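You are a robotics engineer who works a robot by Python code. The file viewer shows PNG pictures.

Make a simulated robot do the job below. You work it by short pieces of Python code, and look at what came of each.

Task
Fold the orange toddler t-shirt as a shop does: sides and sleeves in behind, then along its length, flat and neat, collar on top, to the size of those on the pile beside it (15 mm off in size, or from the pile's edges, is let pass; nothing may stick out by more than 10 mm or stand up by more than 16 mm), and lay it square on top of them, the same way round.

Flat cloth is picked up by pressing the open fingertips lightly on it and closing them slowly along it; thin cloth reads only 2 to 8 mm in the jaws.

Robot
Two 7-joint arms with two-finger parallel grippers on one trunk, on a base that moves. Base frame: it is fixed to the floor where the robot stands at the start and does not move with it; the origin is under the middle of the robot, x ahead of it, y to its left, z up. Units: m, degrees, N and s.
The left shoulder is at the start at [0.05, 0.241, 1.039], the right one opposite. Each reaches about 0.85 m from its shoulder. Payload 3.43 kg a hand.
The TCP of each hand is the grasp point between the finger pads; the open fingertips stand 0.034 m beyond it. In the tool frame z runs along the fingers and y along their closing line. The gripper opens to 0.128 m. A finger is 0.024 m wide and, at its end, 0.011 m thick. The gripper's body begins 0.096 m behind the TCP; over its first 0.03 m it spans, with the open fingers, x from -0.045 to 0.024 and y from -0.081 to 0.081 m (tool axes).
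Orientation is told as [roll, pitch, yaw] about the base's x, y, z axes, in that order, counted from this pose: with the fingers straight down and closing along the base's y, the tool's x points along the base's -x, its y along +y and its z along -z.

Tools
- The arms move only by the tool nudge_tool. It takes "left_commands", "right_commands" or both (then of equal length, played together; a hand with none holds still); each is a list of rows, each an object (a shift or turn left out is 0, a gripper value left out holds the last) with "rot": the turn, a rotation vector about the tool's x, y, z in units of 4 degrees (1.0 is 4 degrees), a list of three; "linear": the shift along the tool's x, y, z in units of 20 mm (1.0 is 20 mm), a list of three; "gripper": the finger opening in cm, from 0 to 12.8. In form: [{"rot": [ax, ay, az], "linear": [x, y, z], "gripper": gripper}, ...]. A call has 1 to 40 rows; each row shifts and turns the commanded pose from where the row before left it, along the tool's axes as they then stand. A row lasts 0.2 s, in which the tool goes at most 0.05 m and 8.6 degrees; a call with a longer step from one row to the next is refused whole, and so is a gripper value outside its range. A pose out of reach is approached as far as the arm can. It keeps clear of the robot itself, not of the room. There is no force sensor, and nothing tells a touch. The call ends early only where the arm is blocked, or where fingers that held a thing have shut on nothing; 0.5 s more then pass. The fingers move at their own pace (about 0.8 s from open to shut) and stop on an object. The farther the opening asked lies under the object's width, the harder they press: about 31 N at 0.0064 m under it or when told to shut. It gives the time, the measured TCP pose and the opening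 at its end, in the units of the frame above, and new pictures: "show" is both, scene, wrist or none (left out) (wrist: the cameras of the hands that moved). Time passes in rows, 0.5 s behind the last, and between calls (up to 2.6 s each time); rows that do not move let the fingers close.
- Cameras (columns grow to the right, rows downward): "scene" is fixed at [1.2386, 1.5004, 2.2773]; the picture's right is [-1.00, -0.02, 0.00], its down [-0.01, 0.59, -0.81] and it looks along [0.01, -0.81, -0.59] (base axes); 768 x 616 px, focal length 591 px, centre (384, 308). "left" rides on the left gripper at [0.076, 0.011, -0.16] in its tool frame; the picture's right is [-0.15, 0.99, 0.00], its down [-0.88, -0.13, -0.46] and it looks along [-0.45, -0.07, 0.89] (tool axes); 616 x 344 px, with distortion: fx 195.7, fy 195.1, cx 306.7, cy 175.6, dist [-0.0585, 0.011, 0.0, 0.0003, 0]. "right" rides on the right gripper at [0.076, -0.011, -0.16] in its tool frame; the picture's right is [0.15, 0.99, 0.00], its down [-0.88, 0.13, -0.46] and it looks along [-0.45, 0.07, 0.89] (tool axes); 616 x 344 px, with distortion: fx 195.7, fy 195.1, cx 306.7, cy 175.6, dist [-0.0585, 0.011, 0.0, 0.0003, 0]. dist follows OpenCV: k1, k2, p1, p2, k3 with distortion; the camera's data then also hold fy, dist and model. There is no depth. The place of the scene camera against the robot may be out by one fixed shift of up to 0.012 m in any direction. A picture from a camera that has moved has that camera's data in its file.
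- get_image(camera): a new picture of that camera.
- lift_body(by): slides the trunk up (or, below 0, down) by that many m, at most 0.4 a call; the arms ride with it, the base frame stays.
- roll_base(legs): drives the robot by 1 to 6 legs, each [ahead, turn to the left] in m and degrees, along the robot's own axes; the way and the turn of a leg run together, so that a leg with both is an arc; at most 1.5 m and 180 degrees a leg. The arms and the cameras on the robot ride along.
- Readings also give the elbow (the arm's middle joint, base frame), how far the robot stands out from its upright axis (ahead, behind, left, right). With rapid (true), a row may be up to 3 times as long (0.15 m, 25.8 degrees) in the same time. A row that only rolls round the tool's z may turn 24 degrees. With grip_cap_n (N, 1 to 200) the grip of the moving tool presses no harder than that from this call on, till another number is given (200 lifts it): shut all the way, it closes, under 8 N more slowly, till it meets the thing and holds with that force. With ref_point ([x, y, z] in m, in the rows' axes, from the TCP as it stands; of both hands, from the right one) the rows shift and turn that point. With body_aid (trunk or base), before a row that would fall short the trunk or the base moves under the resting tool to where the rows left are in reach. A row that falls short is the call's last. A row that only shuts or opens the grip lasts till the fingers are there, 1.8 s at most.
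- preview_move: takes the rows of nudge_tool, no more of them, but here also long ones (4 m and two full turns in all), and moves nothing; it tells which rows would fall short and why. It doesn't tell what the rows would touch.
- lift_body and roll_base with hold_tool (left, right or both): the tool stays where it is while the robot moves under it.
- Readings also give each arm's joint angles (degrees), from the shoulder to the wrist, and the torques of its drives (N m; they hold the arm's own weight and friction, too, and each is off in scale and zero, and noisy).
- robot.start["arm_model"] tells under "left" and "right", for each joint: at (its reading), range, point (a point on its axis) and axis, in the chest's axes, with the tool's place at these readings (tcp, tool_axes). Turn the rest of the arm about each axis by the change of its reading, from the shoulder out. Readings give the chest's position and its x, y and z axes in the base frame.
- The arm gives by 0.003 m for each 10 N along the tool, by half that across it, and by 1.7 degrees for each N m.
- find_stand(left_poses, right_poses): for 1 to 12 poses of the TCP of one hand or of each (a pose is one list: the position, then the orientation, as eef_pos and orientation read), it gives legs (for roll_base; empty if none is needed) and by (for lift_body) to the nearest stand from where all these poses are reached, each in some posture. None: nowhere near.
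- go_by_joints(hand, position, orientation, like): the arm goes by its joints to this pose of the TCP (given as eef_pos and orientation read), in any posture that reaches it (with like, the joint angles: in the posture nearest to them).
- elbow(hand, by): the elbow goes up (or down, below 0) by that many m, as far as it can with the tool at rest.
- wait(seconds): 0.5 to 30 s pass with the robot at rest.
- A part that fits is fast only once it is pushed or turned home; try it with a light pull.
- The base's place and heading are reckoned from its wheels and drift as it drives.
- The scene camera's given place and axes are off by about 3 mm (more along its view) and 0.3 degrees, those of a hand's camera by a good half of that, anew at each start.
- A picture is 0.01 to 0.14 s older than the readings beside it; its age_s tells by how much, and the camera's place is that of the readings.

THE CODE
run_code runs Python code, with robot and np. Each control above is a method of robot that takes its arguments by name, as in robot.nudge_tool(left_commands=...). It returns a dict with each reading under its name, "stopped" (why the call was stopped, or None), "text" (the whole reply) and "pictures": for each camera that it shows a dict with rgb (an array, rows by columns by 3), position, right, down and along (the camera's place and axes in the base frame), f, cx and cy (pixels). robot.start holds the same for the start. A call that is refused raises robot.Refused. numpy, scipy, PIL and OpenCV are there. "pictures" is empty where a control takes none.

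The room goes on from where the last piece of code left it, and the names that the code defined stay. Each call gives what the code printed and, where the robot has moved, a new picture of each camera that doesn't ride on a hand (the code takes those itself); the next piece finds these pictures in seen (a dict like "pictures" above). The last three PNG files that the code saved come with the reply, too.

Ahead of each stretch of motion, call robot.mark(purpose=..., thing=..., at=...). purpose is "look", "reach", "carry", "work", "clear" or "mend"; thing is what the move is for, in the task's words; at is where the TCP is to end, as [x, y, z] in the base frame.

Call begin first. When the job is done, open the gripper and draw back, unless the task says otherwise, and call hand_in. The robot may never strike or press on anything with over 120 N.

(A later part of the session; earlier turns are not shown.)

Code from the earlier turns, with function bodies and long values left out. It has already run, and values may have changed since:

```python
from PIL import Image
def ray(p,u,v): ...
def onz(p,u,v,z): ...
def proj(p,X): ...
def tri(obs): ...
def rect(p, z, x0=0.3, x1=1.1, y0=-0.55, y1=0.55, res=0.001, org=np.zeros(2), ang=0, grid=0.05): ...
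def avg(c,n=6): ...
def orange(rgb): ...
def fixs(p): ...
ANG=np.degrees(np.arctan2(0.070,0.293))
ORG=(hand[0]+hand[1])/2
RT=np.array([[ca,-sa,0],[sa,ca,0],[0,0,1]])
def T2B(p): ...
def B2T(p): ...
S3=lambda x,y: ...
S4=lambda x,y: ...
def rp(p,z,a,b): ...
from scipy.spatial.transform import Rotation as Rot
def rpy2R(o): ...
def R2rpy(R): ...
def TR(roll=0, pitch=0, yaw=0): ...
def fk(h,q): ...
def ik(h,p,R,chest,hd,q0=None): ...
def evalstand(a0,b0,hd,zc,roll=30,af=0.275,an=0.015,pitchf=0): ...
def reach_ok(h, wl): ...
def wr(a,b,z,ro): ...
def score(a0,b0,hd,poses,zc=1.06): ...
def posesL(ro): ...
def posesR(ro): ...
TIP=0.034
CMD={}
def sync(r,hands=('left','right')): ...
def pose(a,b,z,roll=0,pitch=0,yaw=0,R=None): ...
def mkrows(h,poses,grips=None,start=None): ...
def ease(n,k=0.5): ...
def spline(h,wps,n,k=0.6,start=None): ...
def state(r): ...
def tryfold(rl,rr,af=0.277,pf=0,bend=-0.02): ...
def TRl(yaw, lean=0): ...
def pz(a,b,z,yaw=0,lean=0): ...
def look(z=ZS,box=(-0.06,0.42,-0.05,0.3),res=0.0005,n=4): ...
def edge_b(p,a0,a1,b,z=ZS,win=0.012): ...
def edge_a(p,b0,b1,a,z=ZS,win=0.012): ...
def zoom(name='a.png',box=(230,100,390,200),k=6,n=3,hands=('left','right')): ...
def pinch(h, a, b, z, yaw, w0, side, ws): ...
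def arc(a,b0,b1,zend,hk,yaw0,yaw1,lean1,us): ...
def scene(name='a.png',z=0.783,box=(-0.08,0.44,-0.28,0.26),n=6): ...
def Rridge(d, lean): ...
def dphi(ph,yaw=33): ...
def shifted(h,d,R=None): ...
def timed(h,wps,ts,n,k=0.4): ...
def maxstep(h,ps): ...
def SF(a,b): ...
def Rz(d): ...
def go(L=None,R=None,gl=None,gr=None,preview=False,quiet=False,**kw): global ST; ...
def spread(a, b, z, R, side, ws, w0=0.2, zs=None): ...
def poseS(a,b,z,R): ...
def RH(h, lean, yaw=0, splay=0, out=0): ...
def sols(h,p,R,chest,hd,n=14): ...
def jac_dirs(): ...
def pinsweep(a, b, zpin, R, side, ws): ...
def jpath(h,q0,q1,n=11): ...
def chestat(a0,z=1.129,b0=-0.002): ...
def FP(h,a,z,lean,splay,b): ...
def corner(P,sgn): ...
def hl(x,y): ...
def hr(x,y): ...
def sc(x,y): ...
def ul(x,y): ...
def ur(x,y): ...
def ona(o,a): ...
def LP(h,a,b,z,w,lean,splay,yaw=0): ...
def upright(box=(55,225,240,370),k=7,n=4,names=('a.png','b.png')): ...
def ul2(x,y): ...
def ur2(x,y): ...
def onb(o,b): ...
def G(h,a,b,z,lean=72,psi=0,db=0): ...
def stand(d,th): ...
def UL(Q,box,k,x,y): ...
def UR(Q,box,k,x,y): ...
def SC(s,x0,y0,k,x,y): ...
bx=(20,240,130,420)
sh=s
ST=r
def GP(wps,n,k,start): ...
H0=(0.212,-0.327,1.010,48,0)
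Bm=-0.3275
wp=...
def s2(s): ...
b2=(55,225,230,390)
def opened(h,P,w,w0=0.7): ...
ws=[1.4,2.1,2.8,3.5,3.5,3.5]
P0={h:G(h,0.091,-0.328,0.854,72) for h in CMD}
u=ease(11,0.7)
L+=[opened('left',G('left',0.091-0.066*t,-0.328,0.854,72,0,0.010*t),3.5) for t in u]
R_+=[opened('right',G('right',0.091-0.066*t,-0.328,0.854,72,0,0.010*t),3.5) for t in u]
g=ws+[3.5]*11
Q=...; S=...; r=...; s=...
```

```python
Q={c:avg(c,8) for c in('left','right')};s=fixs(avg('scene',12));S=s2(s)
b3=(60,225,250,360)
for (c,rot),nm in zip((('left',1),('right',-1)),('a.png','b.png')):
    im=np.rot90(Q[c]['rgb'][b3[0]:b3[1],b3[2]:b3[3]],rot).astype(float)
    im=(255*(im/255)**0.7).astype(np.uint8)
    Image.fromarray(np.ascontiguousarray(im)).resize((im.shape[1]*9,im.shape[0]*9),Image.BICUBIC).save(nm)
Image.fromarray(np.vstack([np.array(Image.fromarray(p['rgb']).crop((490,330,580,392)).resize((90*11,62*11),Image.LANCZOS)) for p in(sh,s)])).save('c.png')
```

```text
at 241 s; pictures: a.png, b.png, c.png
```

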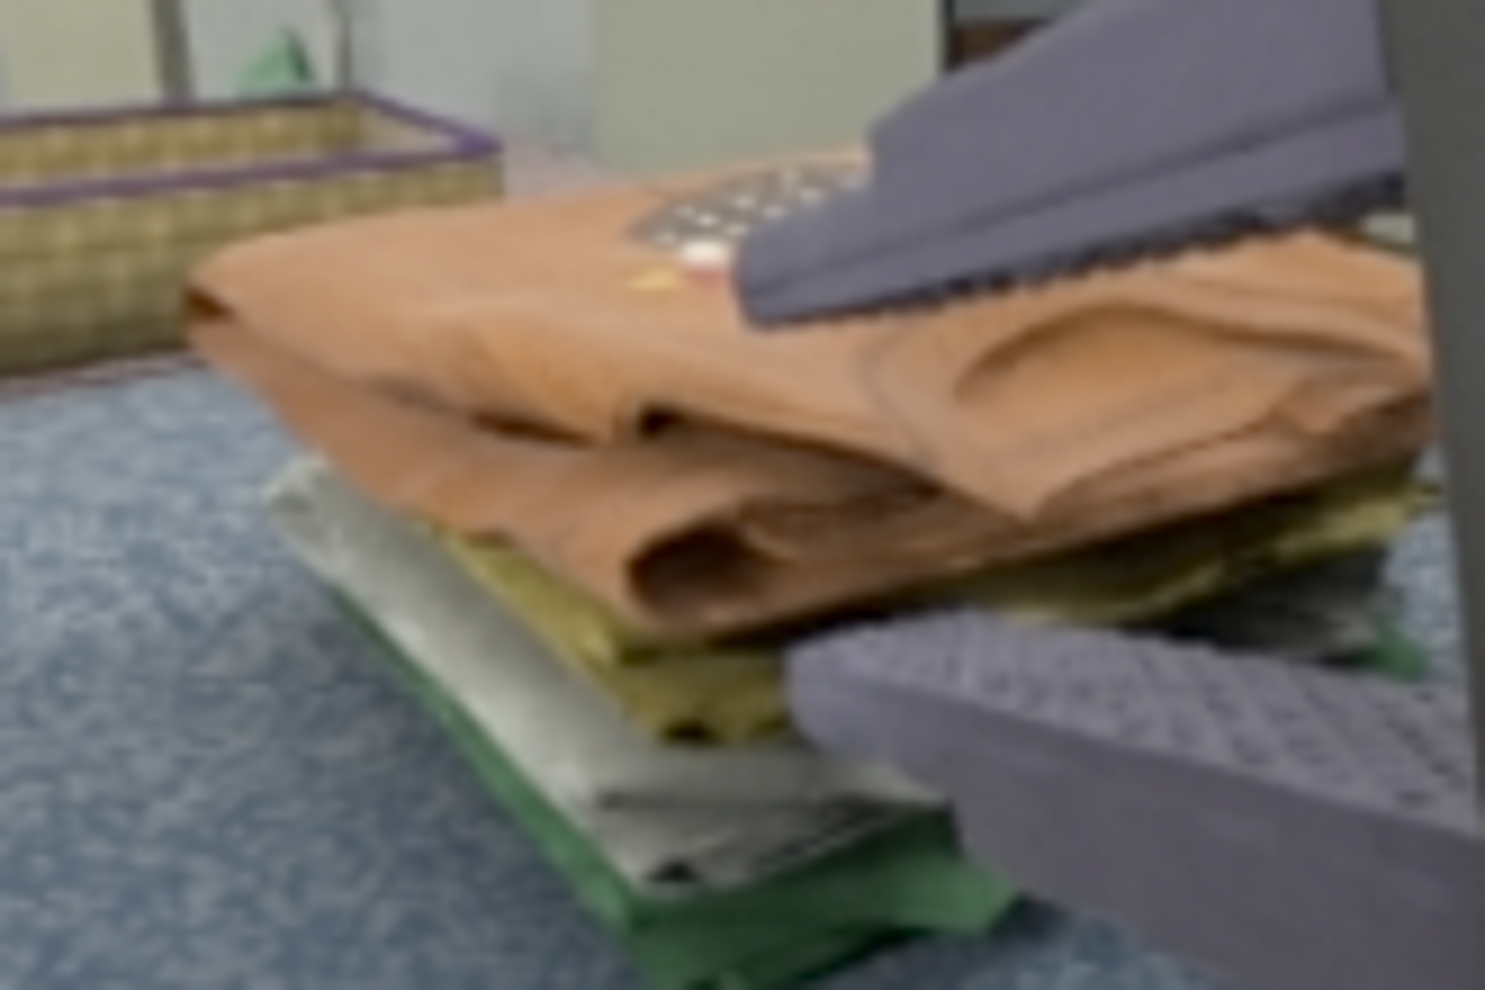

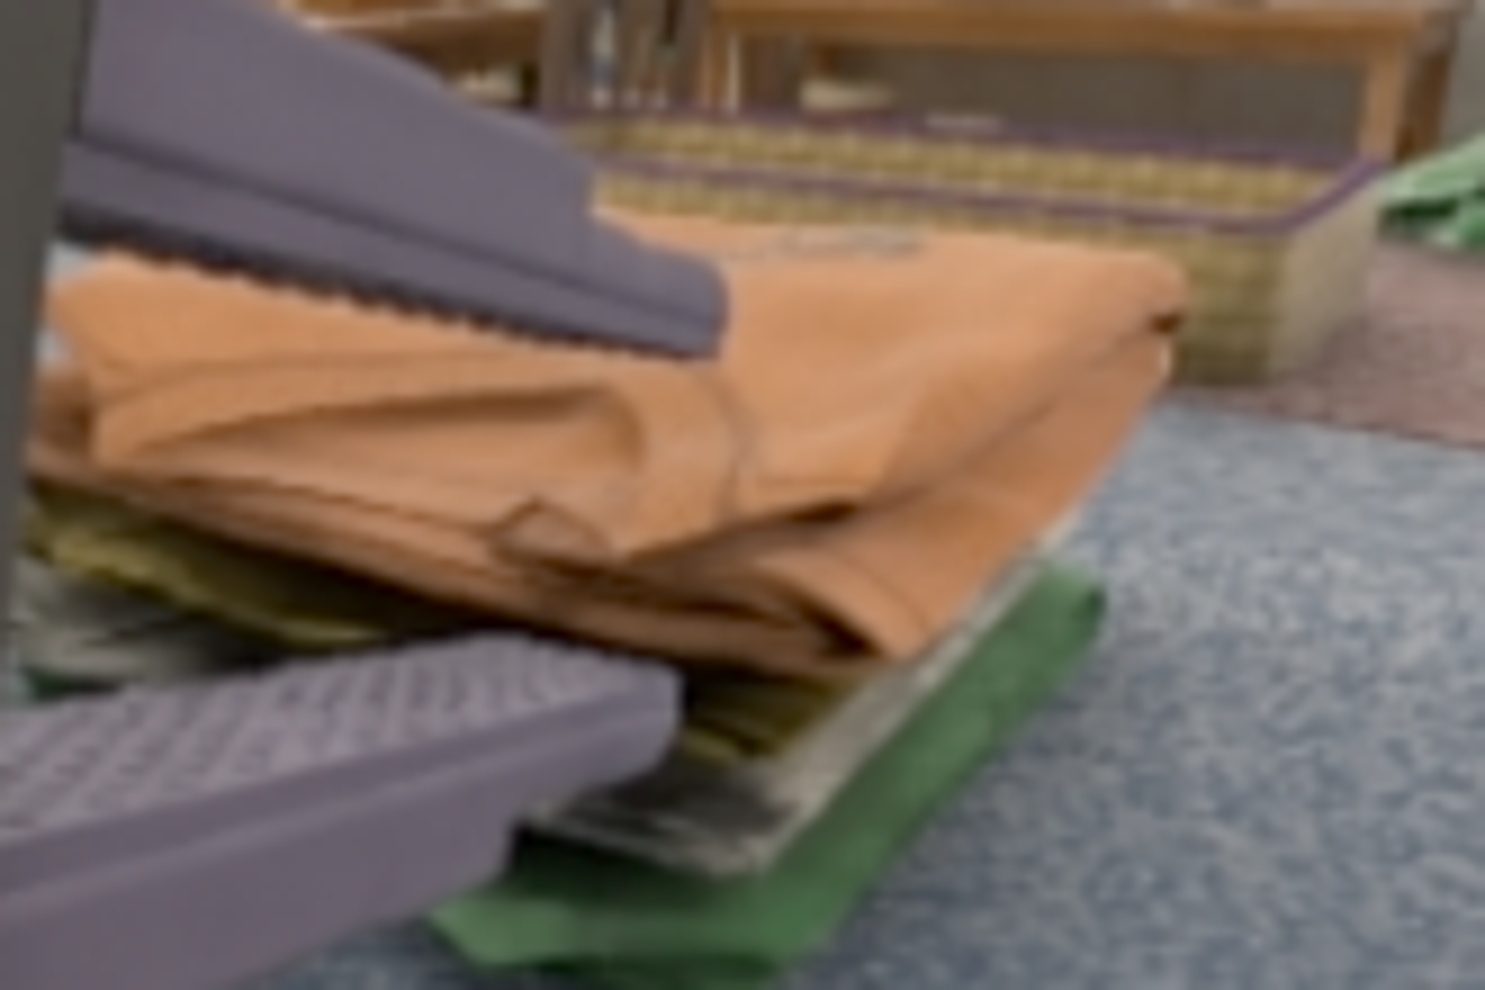

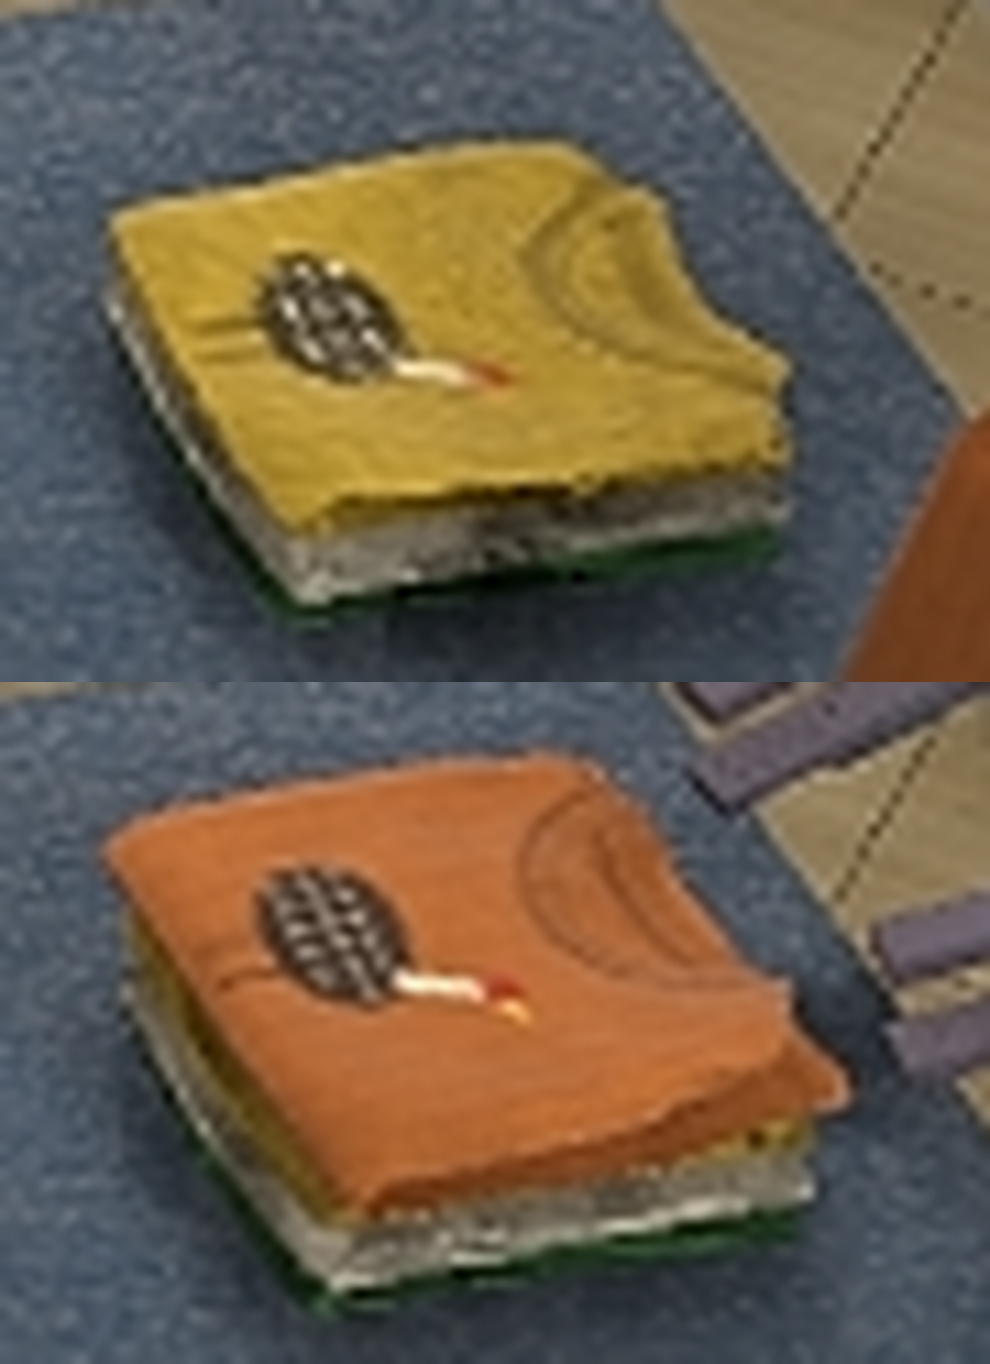

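```python
l=lambda x,y:UL(Q,b3,9,x,y);rr=lambda x,y:UR(Q,b3,9,x,y);c_=lambda x,y:SC(S,490,330,11,x,y-682)
for nm,o in {'foldL':[l(187,305),c_(350,1210)],'foldR':[rr(1182,305),c_(103,850)],'hemL':[l(628,575),c_(850,1098)],
 'shL':[l(640,412),rr(55,305)],'shL s':[l(640,412),c_(785,1050)],'tipL':[l(1033,518),rr(97,462)],'tipL s':[l(1033,518),c_(792,985)],
 'tipR':[rr(615,558),c_(668,835)],'shR':[rr(875,498),c_(590,762)],'flapR':[rr(535,498),l(1305,385)],'beak':[l(655,280),c_(518,1015)],'disc':[l(760,205),c_(332,935)],'neck':[l(1130,305),rr(430,395)],
 'y hemL':[l(660,738),c_(808,1135)],'grey farL':[l(265,495),c_(335,1285)],'grey hemL':[l(645,885),c_(815,1188)],'y tipL':[l(1100,618),rr(55,555)],'y tipR':[l(1440,490),rr(330,645)]}.items():
    X,e=tri(o);print(nm,B2T(X),e)
print('hemR',[onb(rr(905,655),b) for b in(-0.41,-0.415,-0.42)])
print('y hemR',[onb(rr(775,757),b) for b in(-0.40,-0.405,-0.41)])
print('top silhouette R cam',[ona(rr(*q),a) for q,a in(((620,212),0.2),((850,222),0.2),((1130,255),0.225))])
print('top silhouette L cam',[ona(l(*q),a) for q,a in(((300,232),0.21),((550,195),0.21),((780,155),0.21))])
```

```text
foldL [ 0.2322 -0.2222  0.8486] [0.0029, 0.0029]
foldR [ 0.2462 -0.4039  0.8532] [0.0011, 0.0011]
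hemL [ 0.0511 -0.2348  0.851 ] [0.0026, 0.0026]
shL [ 0.0726 -0.2491  0.8663] [0.0002, 0.0002]
shL s [ 0.0708 -0.2468  0.865 ] [0.0023, 0.0023]
tipL [ 0.0422 -0.2925  0.8513] [0.0004, 0.0004]
tipL s [ 0.043  -0.292   0.8494] [0.0017, 0.0017]
tipR [ 0.0516 -0.3788  0.8491] [0.0055, 0.0055]
shR [ 0.0667 -0.4103  0.8596] [0.0047, 0.0047]
flapR [ 0.0617 -0.3646  0.8536] [0.0007, 0.0007]
beak [ 0.1473 -0.285   0.8624] [0.0024, 0.0024]
disc [ 0.1934 -0.3323  0.8644] [0.0009, 0.0009]
neck [ 0.0741 -0.3367  0.8653] [0.0027, 0.0027]
y hemL [ 0.0571 -0.2421  0.826 ] [0.0, 0.0]
grey farL [ 0.2281 -0.2308  0.8075] [0.0033, 0.0033]
grey hemL [ 0.0536 -0.2367  0.8068] [0.0002, 0.0002]
y tipL [ 0.03   -0.295   0.8399] [0.0002, 0.0002]
y tipR [ 0.0243 -0.3581  0.8447] [0.0019, 0.0019]
hemR [array([ 0.093 , -0.41  ,  0.8299]), array([ 0.0804, -0.415 ,  0.8357]), array([ 0.0678, -0.42  ,  0.8415])]
y hemR [array([ 0.072 , -0.4   ,  0.8189]), array([ 0.0616, -0.405 ,  0.8247]), array([ 0.0513, -0.41  ,  0.8305])]
top silhouette R cam [array([ 0.2   , -0.2928,  0.8695]), array([ 0.2   , -0.3485,  0.8726]), array([ 0.225 , -0.3988,  0.8674])]
top silhouette L cam [array([ 0.21  , -0.2423,  0.8671]), array([ 0.21  , -0.293 ,  0.8688]), array([ 0.21  , -0.3473,  0.8721])]
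at 241 s; pictures: none, as the robot has not moved
```

```python
L=spline('left',[FP('left',0.030,0.92,68,11,-0.255),FP('left',0.075,0.975,61,14,-0.258),FP('left',0.135,1.0,56,16,-0.262)],12,0.8)
R_=spline('right',[FP('right',0.030,0.92,68,11,-0.397),FP('right',0.075,0.975,61,12,-0.392),FP('right',0.135,1.0,56,12,-0.388)],12,0.8)
g=[3.5,3.5,5,7,9,11]+[12.8]*6
print(maxstep('left',L))
r=go(L=L,R=R_,gl=g,gr=g,preview=True)
def views(box,k,n=8,gam=0.8):
    Q={c:avg(c,n) for c in('left','right')}
    for (c,rot),nm in zip((('left',1),('right',-1)),('a.png','b.png')):
        b=box[c];im=np.rot90(Q[c]['rgb'][b[0]:b[1],b[2]:b[3]],rot).astype(float)
        im=(255*(im/255)**gam).astype(np.uint8)
        Image.fromarray(np.ascontiguousarray(im)).resize((im.shape[1]*k,im.shape[0]*k),Image.BICUBIC).save(nm)
    return Q
def autobox(Q,m=8):
    X=np.array([T2B([a,b,z]) for a in(0.03,0.255) for b in(-0.22,-0.425) for z in(0.79,0.87)]);o={}
    for c in Q:
        uv=proj(Q[c],X);o[c]=(max(0,int(uv[:,1].min())-m),min(344,int(uv[:,1].max())+m),max(0,int(uv[:,0].min())-m),min(616,int(uv[:,0].max())+m))
    return o
if 'every row' in r['text']:
    robot.mark(purpose='reach',thing='folded orange t-shirt, to pat it flat',at=L[-1][0].round(4).tolist())
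    r=go(L=L,R=R_,gl=g,gr=g)
    Q={c:avg(c,1) for c in('left','right')};BX=autobox(Q,2);print(BX)
    Q=views(BX,6)
    Image.fromarray(np.hstack([rect(Q[c],0.85,0.0,0.28,-0.455,-0.195,0.00035,ORG,ANG,0.02) for c in Q])).save('c.png')
```

```text
(np.float64(0.025), np.float64(2.3))
every row is in reach
left tip [ 0.1352 -0.262   1.0005] err [ 0.1 -0.1  0.5] rerr [ 0.1 -0.1  0.2] w 0.1279 q [84.6, 11.6, -79.7, 88.1, 28.5, -91.6, -9.9] tq [12.89, -0.45, 6.03, -0.39, -1.04, 0.07, 0.02]
right tip [ 0.1344 -0.3882  1.0003] err [-0.7 -0.1  0.3] rerr [-0.1 -0.2 -0. ] w 0.1274 q [72.9, 29.9, -57.9, 78.0, 66.9, -52.8, -87.1] tq [16.54, 1.44, 6.37, 2.15, 0.11, 1.17, -0.08]
t 244.0 stopped None chest [-0.4852 -0.0053  1.1315]
NOTE ["left joints allow a turn about the tool's z of: [190.0, -210.0]", "right joints allow a turn about the tool's z of: [300.0, -90.0]"]
{'left': (83, 266, 120, 308), 'right': (90, 272, 305, 492)}
at 244 s; pictures: scene, a.png, b.png, c.png
```

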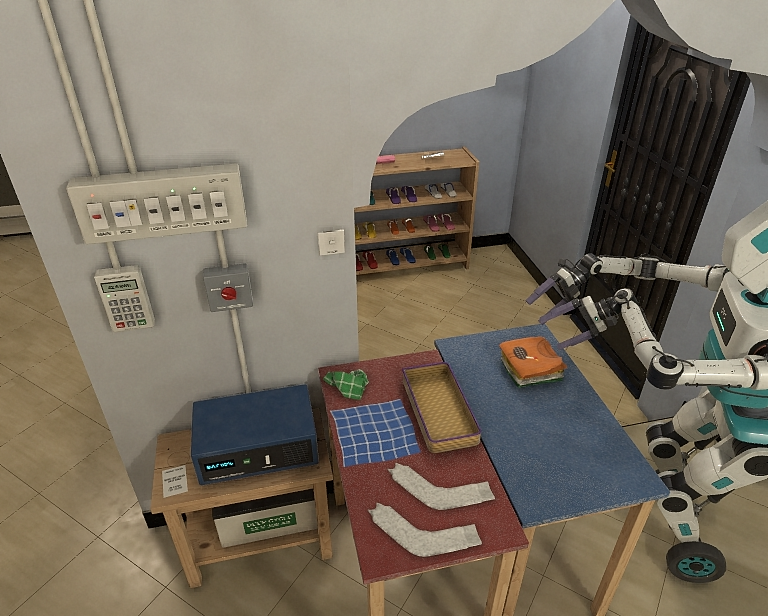

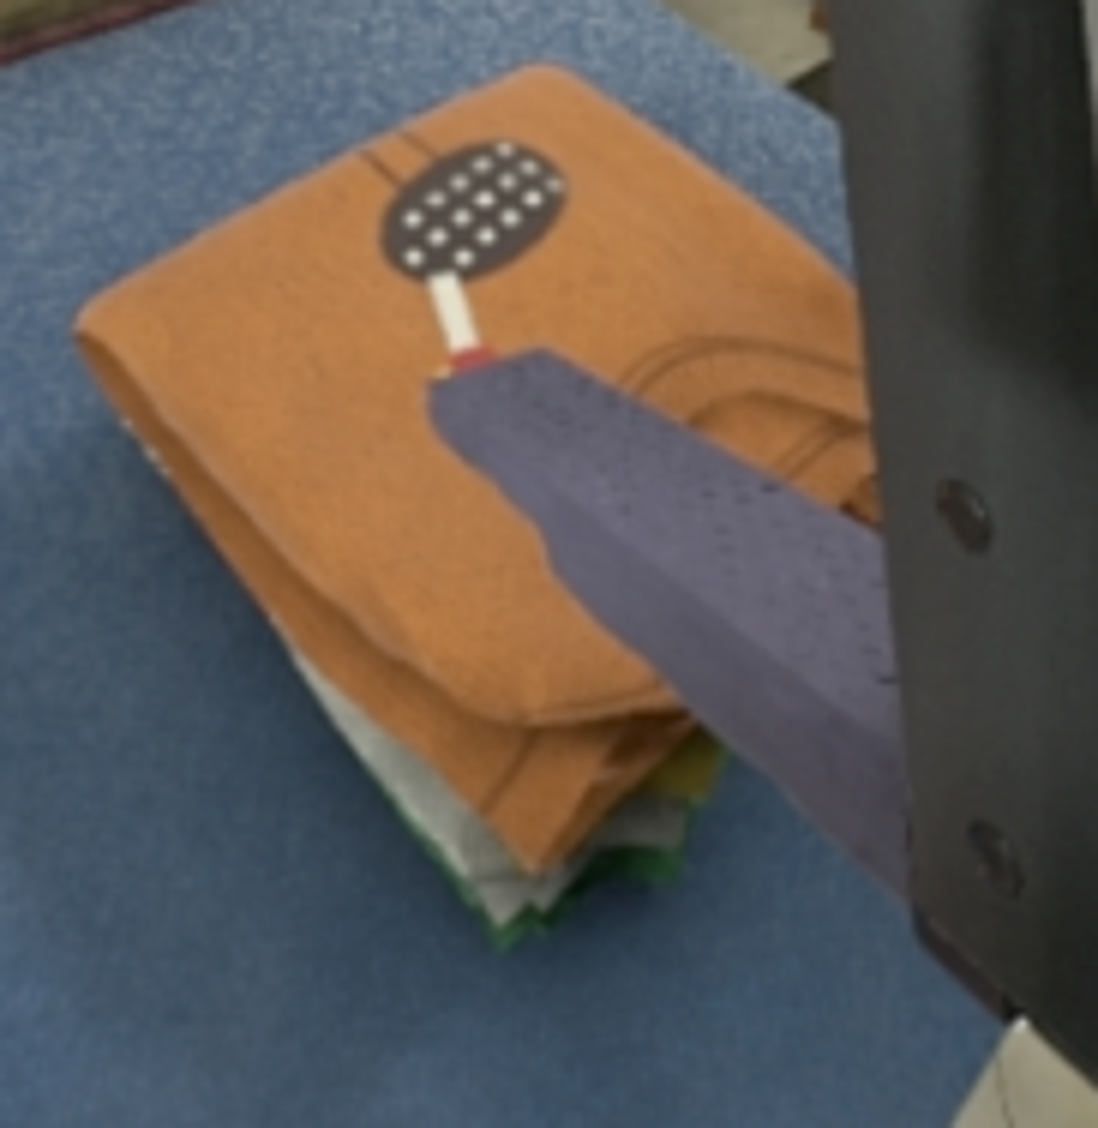

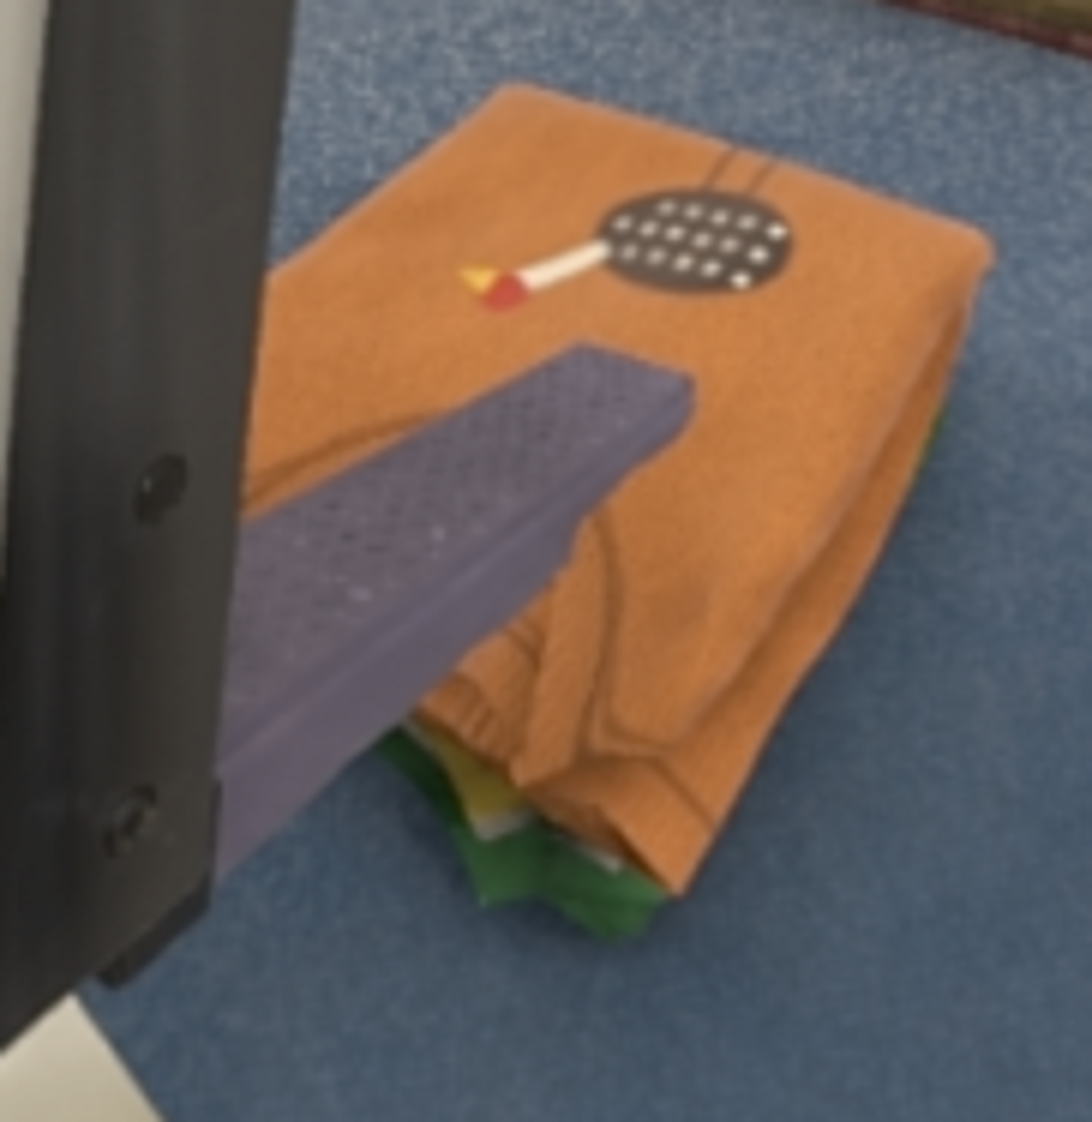

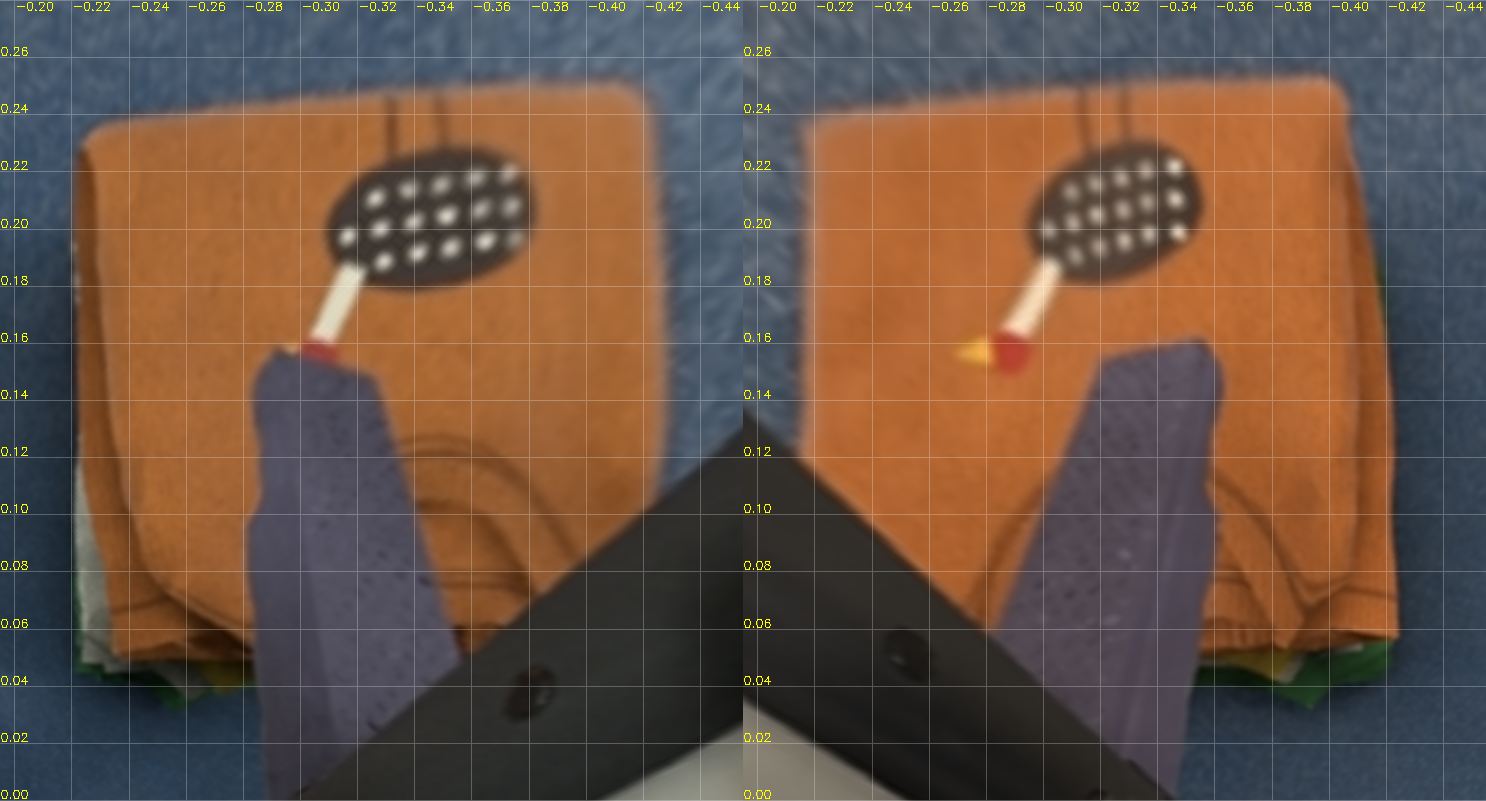

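```python
def camfrom(h,P,Qn,r):
    p=np.array(r[h+'_eef_pos']);R=rpy2R(r[h+'_orientation']);q=dict(Qn[h]);p2,R2=P
    q['position']=p2+R2@(R.T@(np.array(q['position'])-p))
    for k in('right','down','along'): q[k]=R2@(R.T@np.array(q[k]))
    return q
Qtop=Q;Qlow={}
for h,er,re in(('left',[-0.2,0.4,0.3],[-0.1,0.1,0]),('right',[-0.2,-0.4,0.4],[0.2,-0.4,0.2])):
    p,R=opened(h,G(h,0.025,-0.328,0.854,72,0,0.010),3.5)
    Qlow[h]=camfrom(h,(p+RT@np.array(er)/1000,Rot.from_rotvec(np.radians(re)).as_matrix()@R),Q,ST)
l0=lambda x,y:UL(Qlow,b3,9,x,y);r0=lambda x,y:UR(Qlow,b3,9,x,y)
l1=lambda x,y:UL(Qtop,BX['left'],6,x,y);r1=lambda x,y:UR(Qtop,BX['right'],6,x,y)
for nm,o in {'hemL':[l0(628,575),l1(535,873)],'foldL':[l0(187,305),l1(77,332)],'shL':[l0(640,412),l1(515,718)],'grey hemL':[l0(645,885),l1(500,925)],'grey shL':[l0(597,802),l1(465,882)],'green tipL':[l0(990,930),l1(672,880)],'grey farL':[l0(265,495),l1(125,425)],
 'hemR':[r0(905,655),r1(682,893)],'foldR':[r0(1182,305),r1(990,262)],'shR':[r0(875,498),r1(672,748)],'tipR':[r0(615,558),r1(520,785)],'green tipR':[r0(478,965),r1(483,905)],'green farR':[r0(1105,600),r1(940,420)],'grey hemR':[r0(755,875),r1(618,868)],
 'dot':[l1(413,257),r1(622,222)],'dot2':[l1(505,149),r1(778,231)],'dot3':[l1(553,186),r1(758,255)],'leg':[l1(362,152),r1(737,150)],'neck':[l1(465,345),r1(527,282)]}.items():
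    X,e=tri(o);print(nm,B2T(X),e)
```

```text
hemL [ 0.0501 -0.2351  0.853 ] [0.001, 0.001]
foldL [ 0.227  -0.2232  0.8515] [0.0001, 0.0001]
shL [ 0.0715 -0.2471  0.8659] [0.0015, 0.0015]
grey hemL [ 0.0554 -0.237   0.8054] [0.0006, 0.0006]
grey shL [ 0.0653 -0.2346  0.814 ] [0.0012, 0.0012]
green tipL [ 0.0368 -0.2804  0.7911] [0.0013, 0.0013]
grey farL [ 0.2196 -0.2309  0.8123] [0.0005, 0.0005]
hemR [ 0.0584 -0.4236  0.8464] [0.0002, 0.0002]
foldR [ 0.2364 -0.4078  0.8567] [0.0008, 0.0008]
shR [ 0.0757 -0.4105  0.86  ] [0.0003, 0.0003]
tipR [ 0.0529 -0.3851  0.8524] [0.0009, 0.0009]
green tipR [ 0.0397 -0.3709  0.7903] [0.0004, 0.0004]
green farR [ 0.223  -0.402   0.7946] [0.0001, 0.0001]
grey hemR [ 0.0634 -0.3998  0.805 ] [0.0022, 0.0022]
dot [ 0.1906 -0.3096  0.8614] [0.0007, 0.0007]
dot2 [ 0.2051 -0.3571  0.8694] [0.0006, 0.0006]
dot3 [ 0.1874 -0.3593  0.8712] [0.0048, 0.0048]
leg [ 0.2355 -0.323   0.8625] [0.0007, 0.0007]
neck [ 0.1555 -0.3008  0.8624] [0.0005, 0.0005]
at 244 s; pictures: none, as the robot has not moved
```

```python
p=np.array(ST['left_eef_pos']);R=rpy2R(ST['left_orientation'])
def intool(u,v,x):
    o,d=ray(Qtop['left'],u,v);o=R.T@(o-p);d=R.T@d;return ((o+d*(x-o[0])/d[0])*1000).round(1)
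bb=(45,225,220,370)
for q in((700,322),(680,265),(785,215),(785,170),(960,95),(1120,0),(1180,210),(725,630),(845,690),(860,760),(1040,830),(1250,920)):
    _,u,v=UL(Qtop,bb,7,*q);print('w3.5',q,intool(u,v,0.012))
for q in((432,385),(432,425),(535,520),(550,570),(700,725),(912,905),(920,945),(1000,1018),(1020,1015)):
    _,u,v=UL(Qtop,BX['left'],6,*q);print('w12.8',q,intool(u,v,0.012),intool(u,v,0.024))
Image.fromarray(Qtop['left']['rgb']).resize((1232,688),Image.LANCZOS).save('a.png')
s=fixs(avg('scene',10));Image.fromarray(s['rgb']).crop((515,250,640,360)).resize((1250,1100),Image.LANCZOS).save('b.png')
```

```text
w3.5 (700, 322) [12.  19.3 28.3]
w3.5 (680, 265) [12.  28.1 33.7]
w3.5 (785, 215) [12.  29.2 -8.6]
w3.5 (785, 170) [ 12.   34.2 -10.5]
w3.5 (960, 95) [ 12.   33.5 -52.9]
w3.5 (1120, 0) [ 12.   35.  -77.8]
w3.5 (1180, 210) [ 12.   18.9 -81.7]
w3.5 (725, 630) [ 12.  -26.8  37.3]
w3.5 (845, 690) [ 12.  -28.7  -6.8]
w3.5 (860, 760) [ 12.  -37.2  -8.4]
w3.5 (1040, 830) [ 12.  -35.2 -50.2]
w3.5 (1250, 920) [ 12.  -34.4 -80.2]
w12.8 (432, 385) [ 12.  -65.6  33.7] [ 24.  -50.9  -3.3]
w12.8 (432, 425) [ 12.  -74.2  37.1] [ 24.  -57.8  -0.5]
w12.8 (535, 520) [ 12.  -74.9  -5.3] [ 24.  -58.3 -34.8]
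w12.8 (550, 570) [ 12.  -81.4  -8.3] [ 24.  -63.6 -37.3]
w12.8 (700, 725) [ 12.  -83.5 -47.3] [ 24.  -65.3 -68.8]
w12.8 (912, 905) [ 12.  -81.1 -82.6] [ 24.  -63.4 -97.4]
w12.8 (920, 945) [ 12.  -84.8 -83.2] [ 24.  -66.4 -97.9]
w12.8 (1000, 1018) [ 12.  -84.5 -92.7] [  24.   -66.1 -105.6]
w12.8 (1020, 1015) [ 12.  -82.2 -95.1] [  24.   -64.3 -107.5]
at 244 s; pictures: a.png, b.png
```

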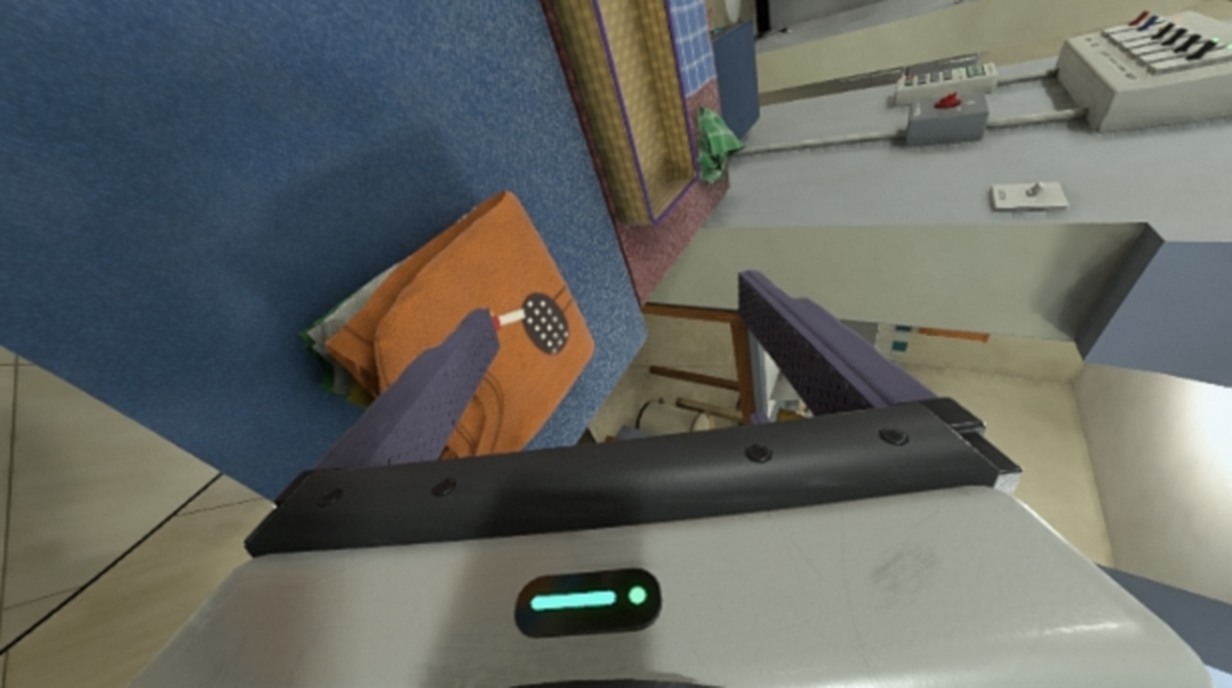

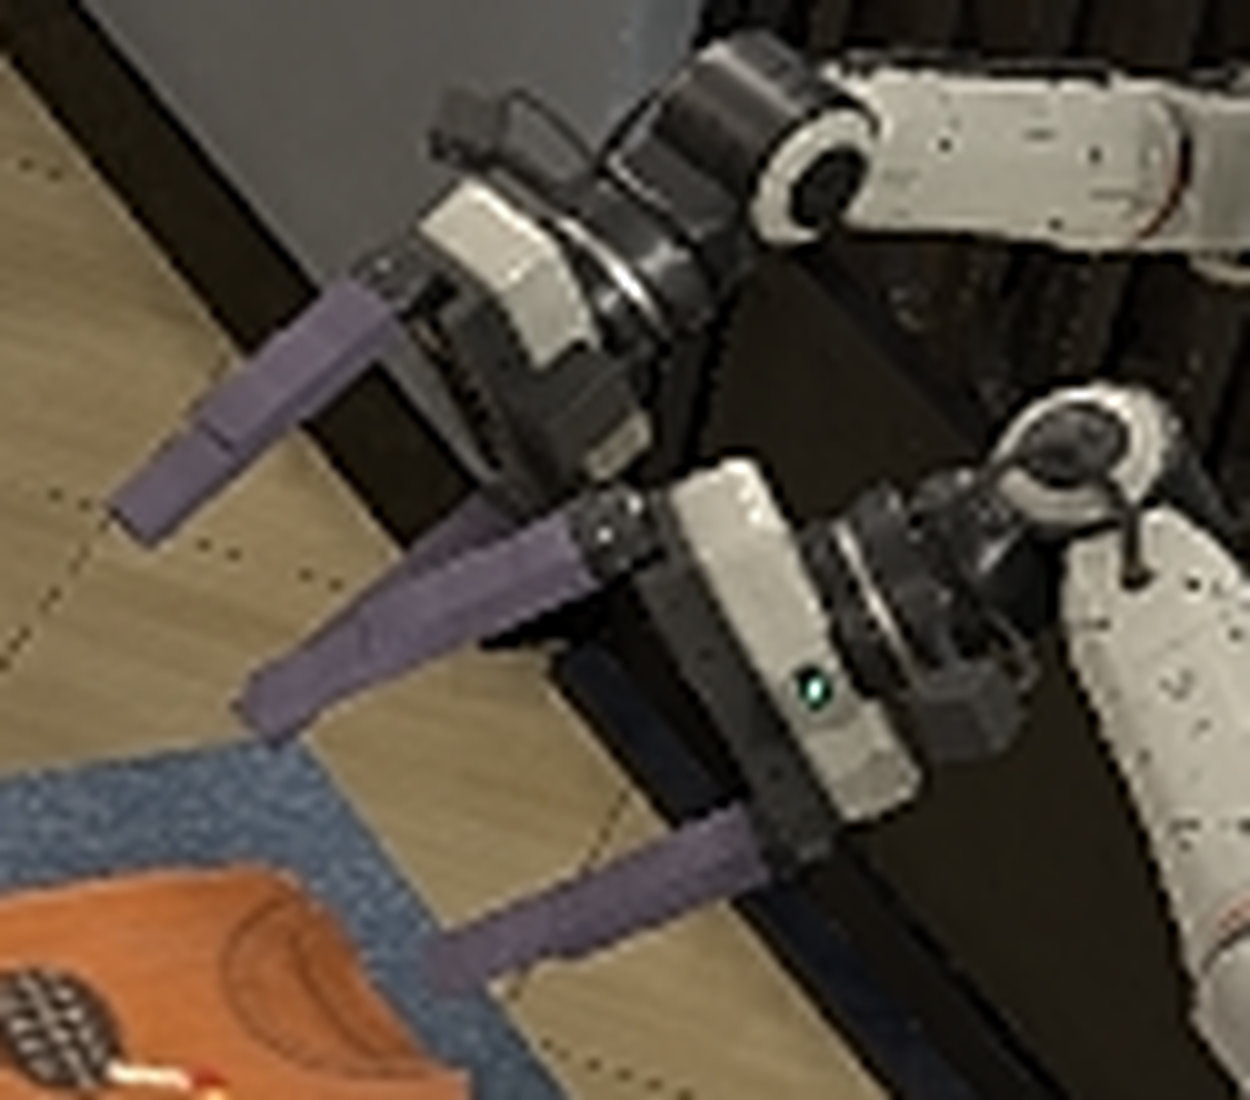

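```python
PY=2.3
def bc(a): return -0.3263+(a-0.07)*0.044
def SP(h,a,half,z,lean,splay):
    # inner corner of the closed fingertips at 'half' from the pile's centre line
    sg=1 if h=='left' else -1;R=RH(h,lean,PY,splay,0)
    c=np.array([a,bc(a),z])+Rz(PY)@np.array([0,sg*half,0])
    tip=T2B(c)+R[:,0]*0.012
    return (tip-R[:,2]*TIP,R)
def bodypts(P):
    p,R=P;return np.array([B2T(p+R@np.array([x,y,z])) for x in(-0.045,0.024) for y in np.linspace(-0.081,0.081,9) for z in(-0.096,-0.126)])
for lean,sp in((70,22),(62,18),(55,15)):
    for h in('left','right'):
        P=SP(h,0.240,0.083,0.8555,lean,sp);B=bodypts(P);B=B[B[:,2]<0.875]
        print(lean,sp,h,'body off centre',np.abs(B[:,1]-bc(B[:,0])).min().round(3),'z',B[:,2].min().round(3),end=' ')
        for d,cz in((0,1.131),(0,1.03),(0.04,1.08)):
            ch=T2B([-0.485+d*0.9,-0.005-d*0.44,cz]);q,e,_=ik(h,P[0],P[1],ch,-12.8,ST[h+'_joint angles']);print('|',q.round().astype(int)[[1,3,5]],round(e),end='')
        print()
    L=spline('left',[SP('left',0.225,0.125,0.92,lean,sp),SP('left',0.240,0.112,0.8555,lean,sp),SP('left',0.240,0.083,0.8555,lean,sp)],16,0.8)
    R_=spline('right',[SP('right',0.225,0.125,0.92,lean,sp),SP('right',0.240,0.112,0.8555,lean,sp),SP('right',0.240,0.083,0.8555,lean,sp)],16,0.8)
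    r=go(L=L,R=R_,gl=[0]*16,gr=[0]*16,preview=True)
```

```text
70 22 left body off centre 0.104 z 0.824 | [ 21  77 -62] 0| [ 24  85 -68] 0| [ 26  92 -72] 0
70 22 right body off centre 0.103 z 0.824 | [  2  17 -42] 39| [  1   8 -48] 18| [  7  28 -46] 0
right hand would fall short: row 9, 10, 11, 12 (row 9: the arm is stretched; short by 0.018 m and 2.0 degrees; no clear posture reaches the last pose from here; it does with the base 0.1 m ahead and 0.0 to the left; with body_aid the robot looks for a place from which the rows are in reach)
62 18 left body off centre 0.097 z 0.845 | [ 18  74 -66] 0| [ 20  80 -73] 0| [ 23  89 -76] 0
62 18 right body off centre 0.095 z 0.845 | [ -1   8 -41] 27| [ -1   8 -47] 13| [ 10  36 -44] 0
right hand would fall short: row 9, 10, 11, 12 (row 9: the arm is stretched; short by 0.019 m and 1.0 degrees; no clear posture reaches the last pose from here; it does with the base 0.1 m ahead and 0.0 to the left; with body_aid the robot looks for a place from which the rows are in reach)
55 15 left body off centre 0.091 z 0.864 | [ 15  69 -69] 0| [ 17  74 -77] 0| [ 21  85 -80] 0
55 15 right body off centre 0.09 z 0.864 | [ -2   8 -41] 25| [ -2   8 -48] 15| [  9  36 -46] 0
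right hand would fall short: row 8, 9, 10, 11, 12 (row 8: the arm is stretched; short by 0.007 m and 0.0 degrees; no clear posture reaches the last pose from here; it does with the base 0.1 m ahead and 0.0 to the left; with body_aid the robot looks for a place from which the rows are in reach)
at 244 s; pictures: scene
```

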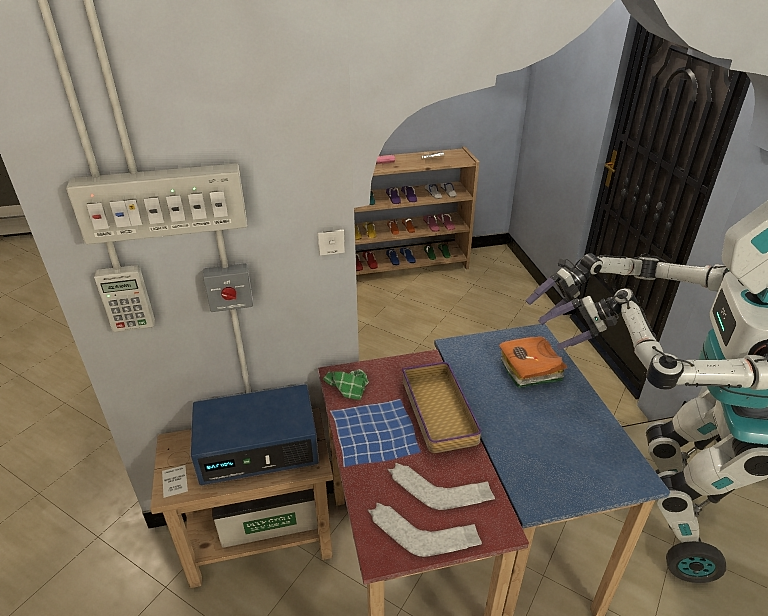

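```python
def stand2(d,th):
    h0=np.radians(-26.2);t=np.radians(th)
    return np.array([-0.4852,-0.0053])+d*np.array([np.cos(h0+t/2),np.sin(h0+t/2)])
for d,th in((0.07,0),(0.05,6),(0.07,5),(0.04,10),(0.06,10)):
    c=stand2(d,th);ch=T2B([c[0],c[1],1.131]);print(d,th,c.round(3))
    for h in('left','right'):
        sg=1 if h=='left' else -1;q=ST[h+'_joint angles'];o=[]
        for P in(SP(h,0.240,0.112,0.8555,66,20),FP(h,0.11,0.89,80,10,bc(0.11)+sg*0.08),FP(h,0.03,0.89,80,10,bc(0.03)+sg*0.08)):
            q,e,_=ik(h,P[0],P[1],ch,-12.8+th,q);o.append((q.round().astype(int).tolist(),round(e)))
        print('  ',h,o)
```

```text
0.07 0 [-0.422 -0.036]
   left [([68, 31, -93, 99, 1, -76, 6], 0), ([63, 9, -99, 100, -16, -109, 12], 0), ([41, 2, -86, 103, -42, -112, -7], 0)]
   right [([59, 12, -36, 36, 92, -43, -155], 0), ([15, 15, -11, 100, 55, -38, -125], 0), ([1, 21, -5, 114, 60, -39, -125], 0)]
0.05 6 [-0.439 -0.025]
   left [([69, 21, -93, 88, 3, -69, 2], 0), ([64, 2, -99, 91, -15, -101, 11], 0), ([56, -4, -98, 96, -23, -112, 6], 0)]
   right [([57, 19, -34, 40, 93, -43, -153], 0), ([12, 19, -6, 101, 57, -37, -124], 0), ([-2, 24, 2, 115, 62, -37, -124], 0)]
0.07 5 [-0.421 -0.033]
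   left [([69, 24, -93, 94, 2, -73, 4], 0), ([63, 3, -100, 95, -15, -106, 11], 0), ([47, -2, -93, 99, -34, -112, -2], 0)]
   right [([54, 22, -37, 49, 92, -41, -147], 0), ([10, 20, -8, 104, 55, -36, -120], 0), ([-5, 26, 0, 118, 61, -35, -122], 0)]
0.04 10 [-0.448 -0.02 ]
   left [([70, 14, -93, 80, 4, -65, 1], 0), ([64, -3, -99, 85, -14, -96, 11], 0), ([61, -8, -102, 91, -17, -109, 10], 0)]
   right [([55, 25, -33, 43, 93, -43, -151], 0), ([10, 22, -2, 102, 58, -36, -123], 0), ([-6, 26, 6, 116, 63, -36, -124], 0)]
0.06 10 [-0.429 -0.027]
   left [([70, 16, -93, 86, 3, -68, 2], 0), ([63, -2, -100, 89, -15, -100, 11], 0), ([60, -8, -103, 94, -18, -112, 10], 0)]
   right [([51, 29, -35, 53, 92, -41, -145], 0), ([6, 24, -2, 107, 57, -35, -119], 0), ([-10, 28, 6, 119, 63, -33, -122], 0)]
at 244 s; pictures: none, as the robot has not moved
```

```python
robot.mark(purpose='reach',thing='folded orange t-shirt, far corners, to square it on the pile',at=SP('left',0.240,0.112,0.8555,66,20)[0].round(4).tolist())
r=robot.roll_base(legs=[[0.05,6]]);ST=r;sync(r);state(r)
Q={c:avg(c,6) for c in('left','right')}
Image.fromarray(np.vstack([np.hstack([rect(q[c],0.863,0.10,0.28,-0.44,-0.2,0.00035,ORG,ANG,0.02) for c in q]) for q in(Qtop,Q)])).save('c.png')
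```

```text
left tip [ 0.2025 -0.214   1.0003] err [0. 0. 0.] rerr [0. 0. 0.] w 0.1279 q [84.6, 11.7, -79.8, 88.3, 28.5, -91.7, -9.8] tq [13.57, -1.23, 6.18, -0.72, -0.97, 0.03, -0.01]
right tip [ 0.216  -0.3409  1.0004] err [0. 0. 0.] rerr [0. 0. 0.] w 0.1274 q [73.0, 29.8, -57.9, 77.8, 67.0, -52.7, -87.3] tq [16.72, 1.0, 6.43, 2.21, 0.13, 1.09, -0.1]
t 245.3 stopped None chest [-0.4408 -0.024   1.1315]
at 245 s; pictures: scene, c.png
```

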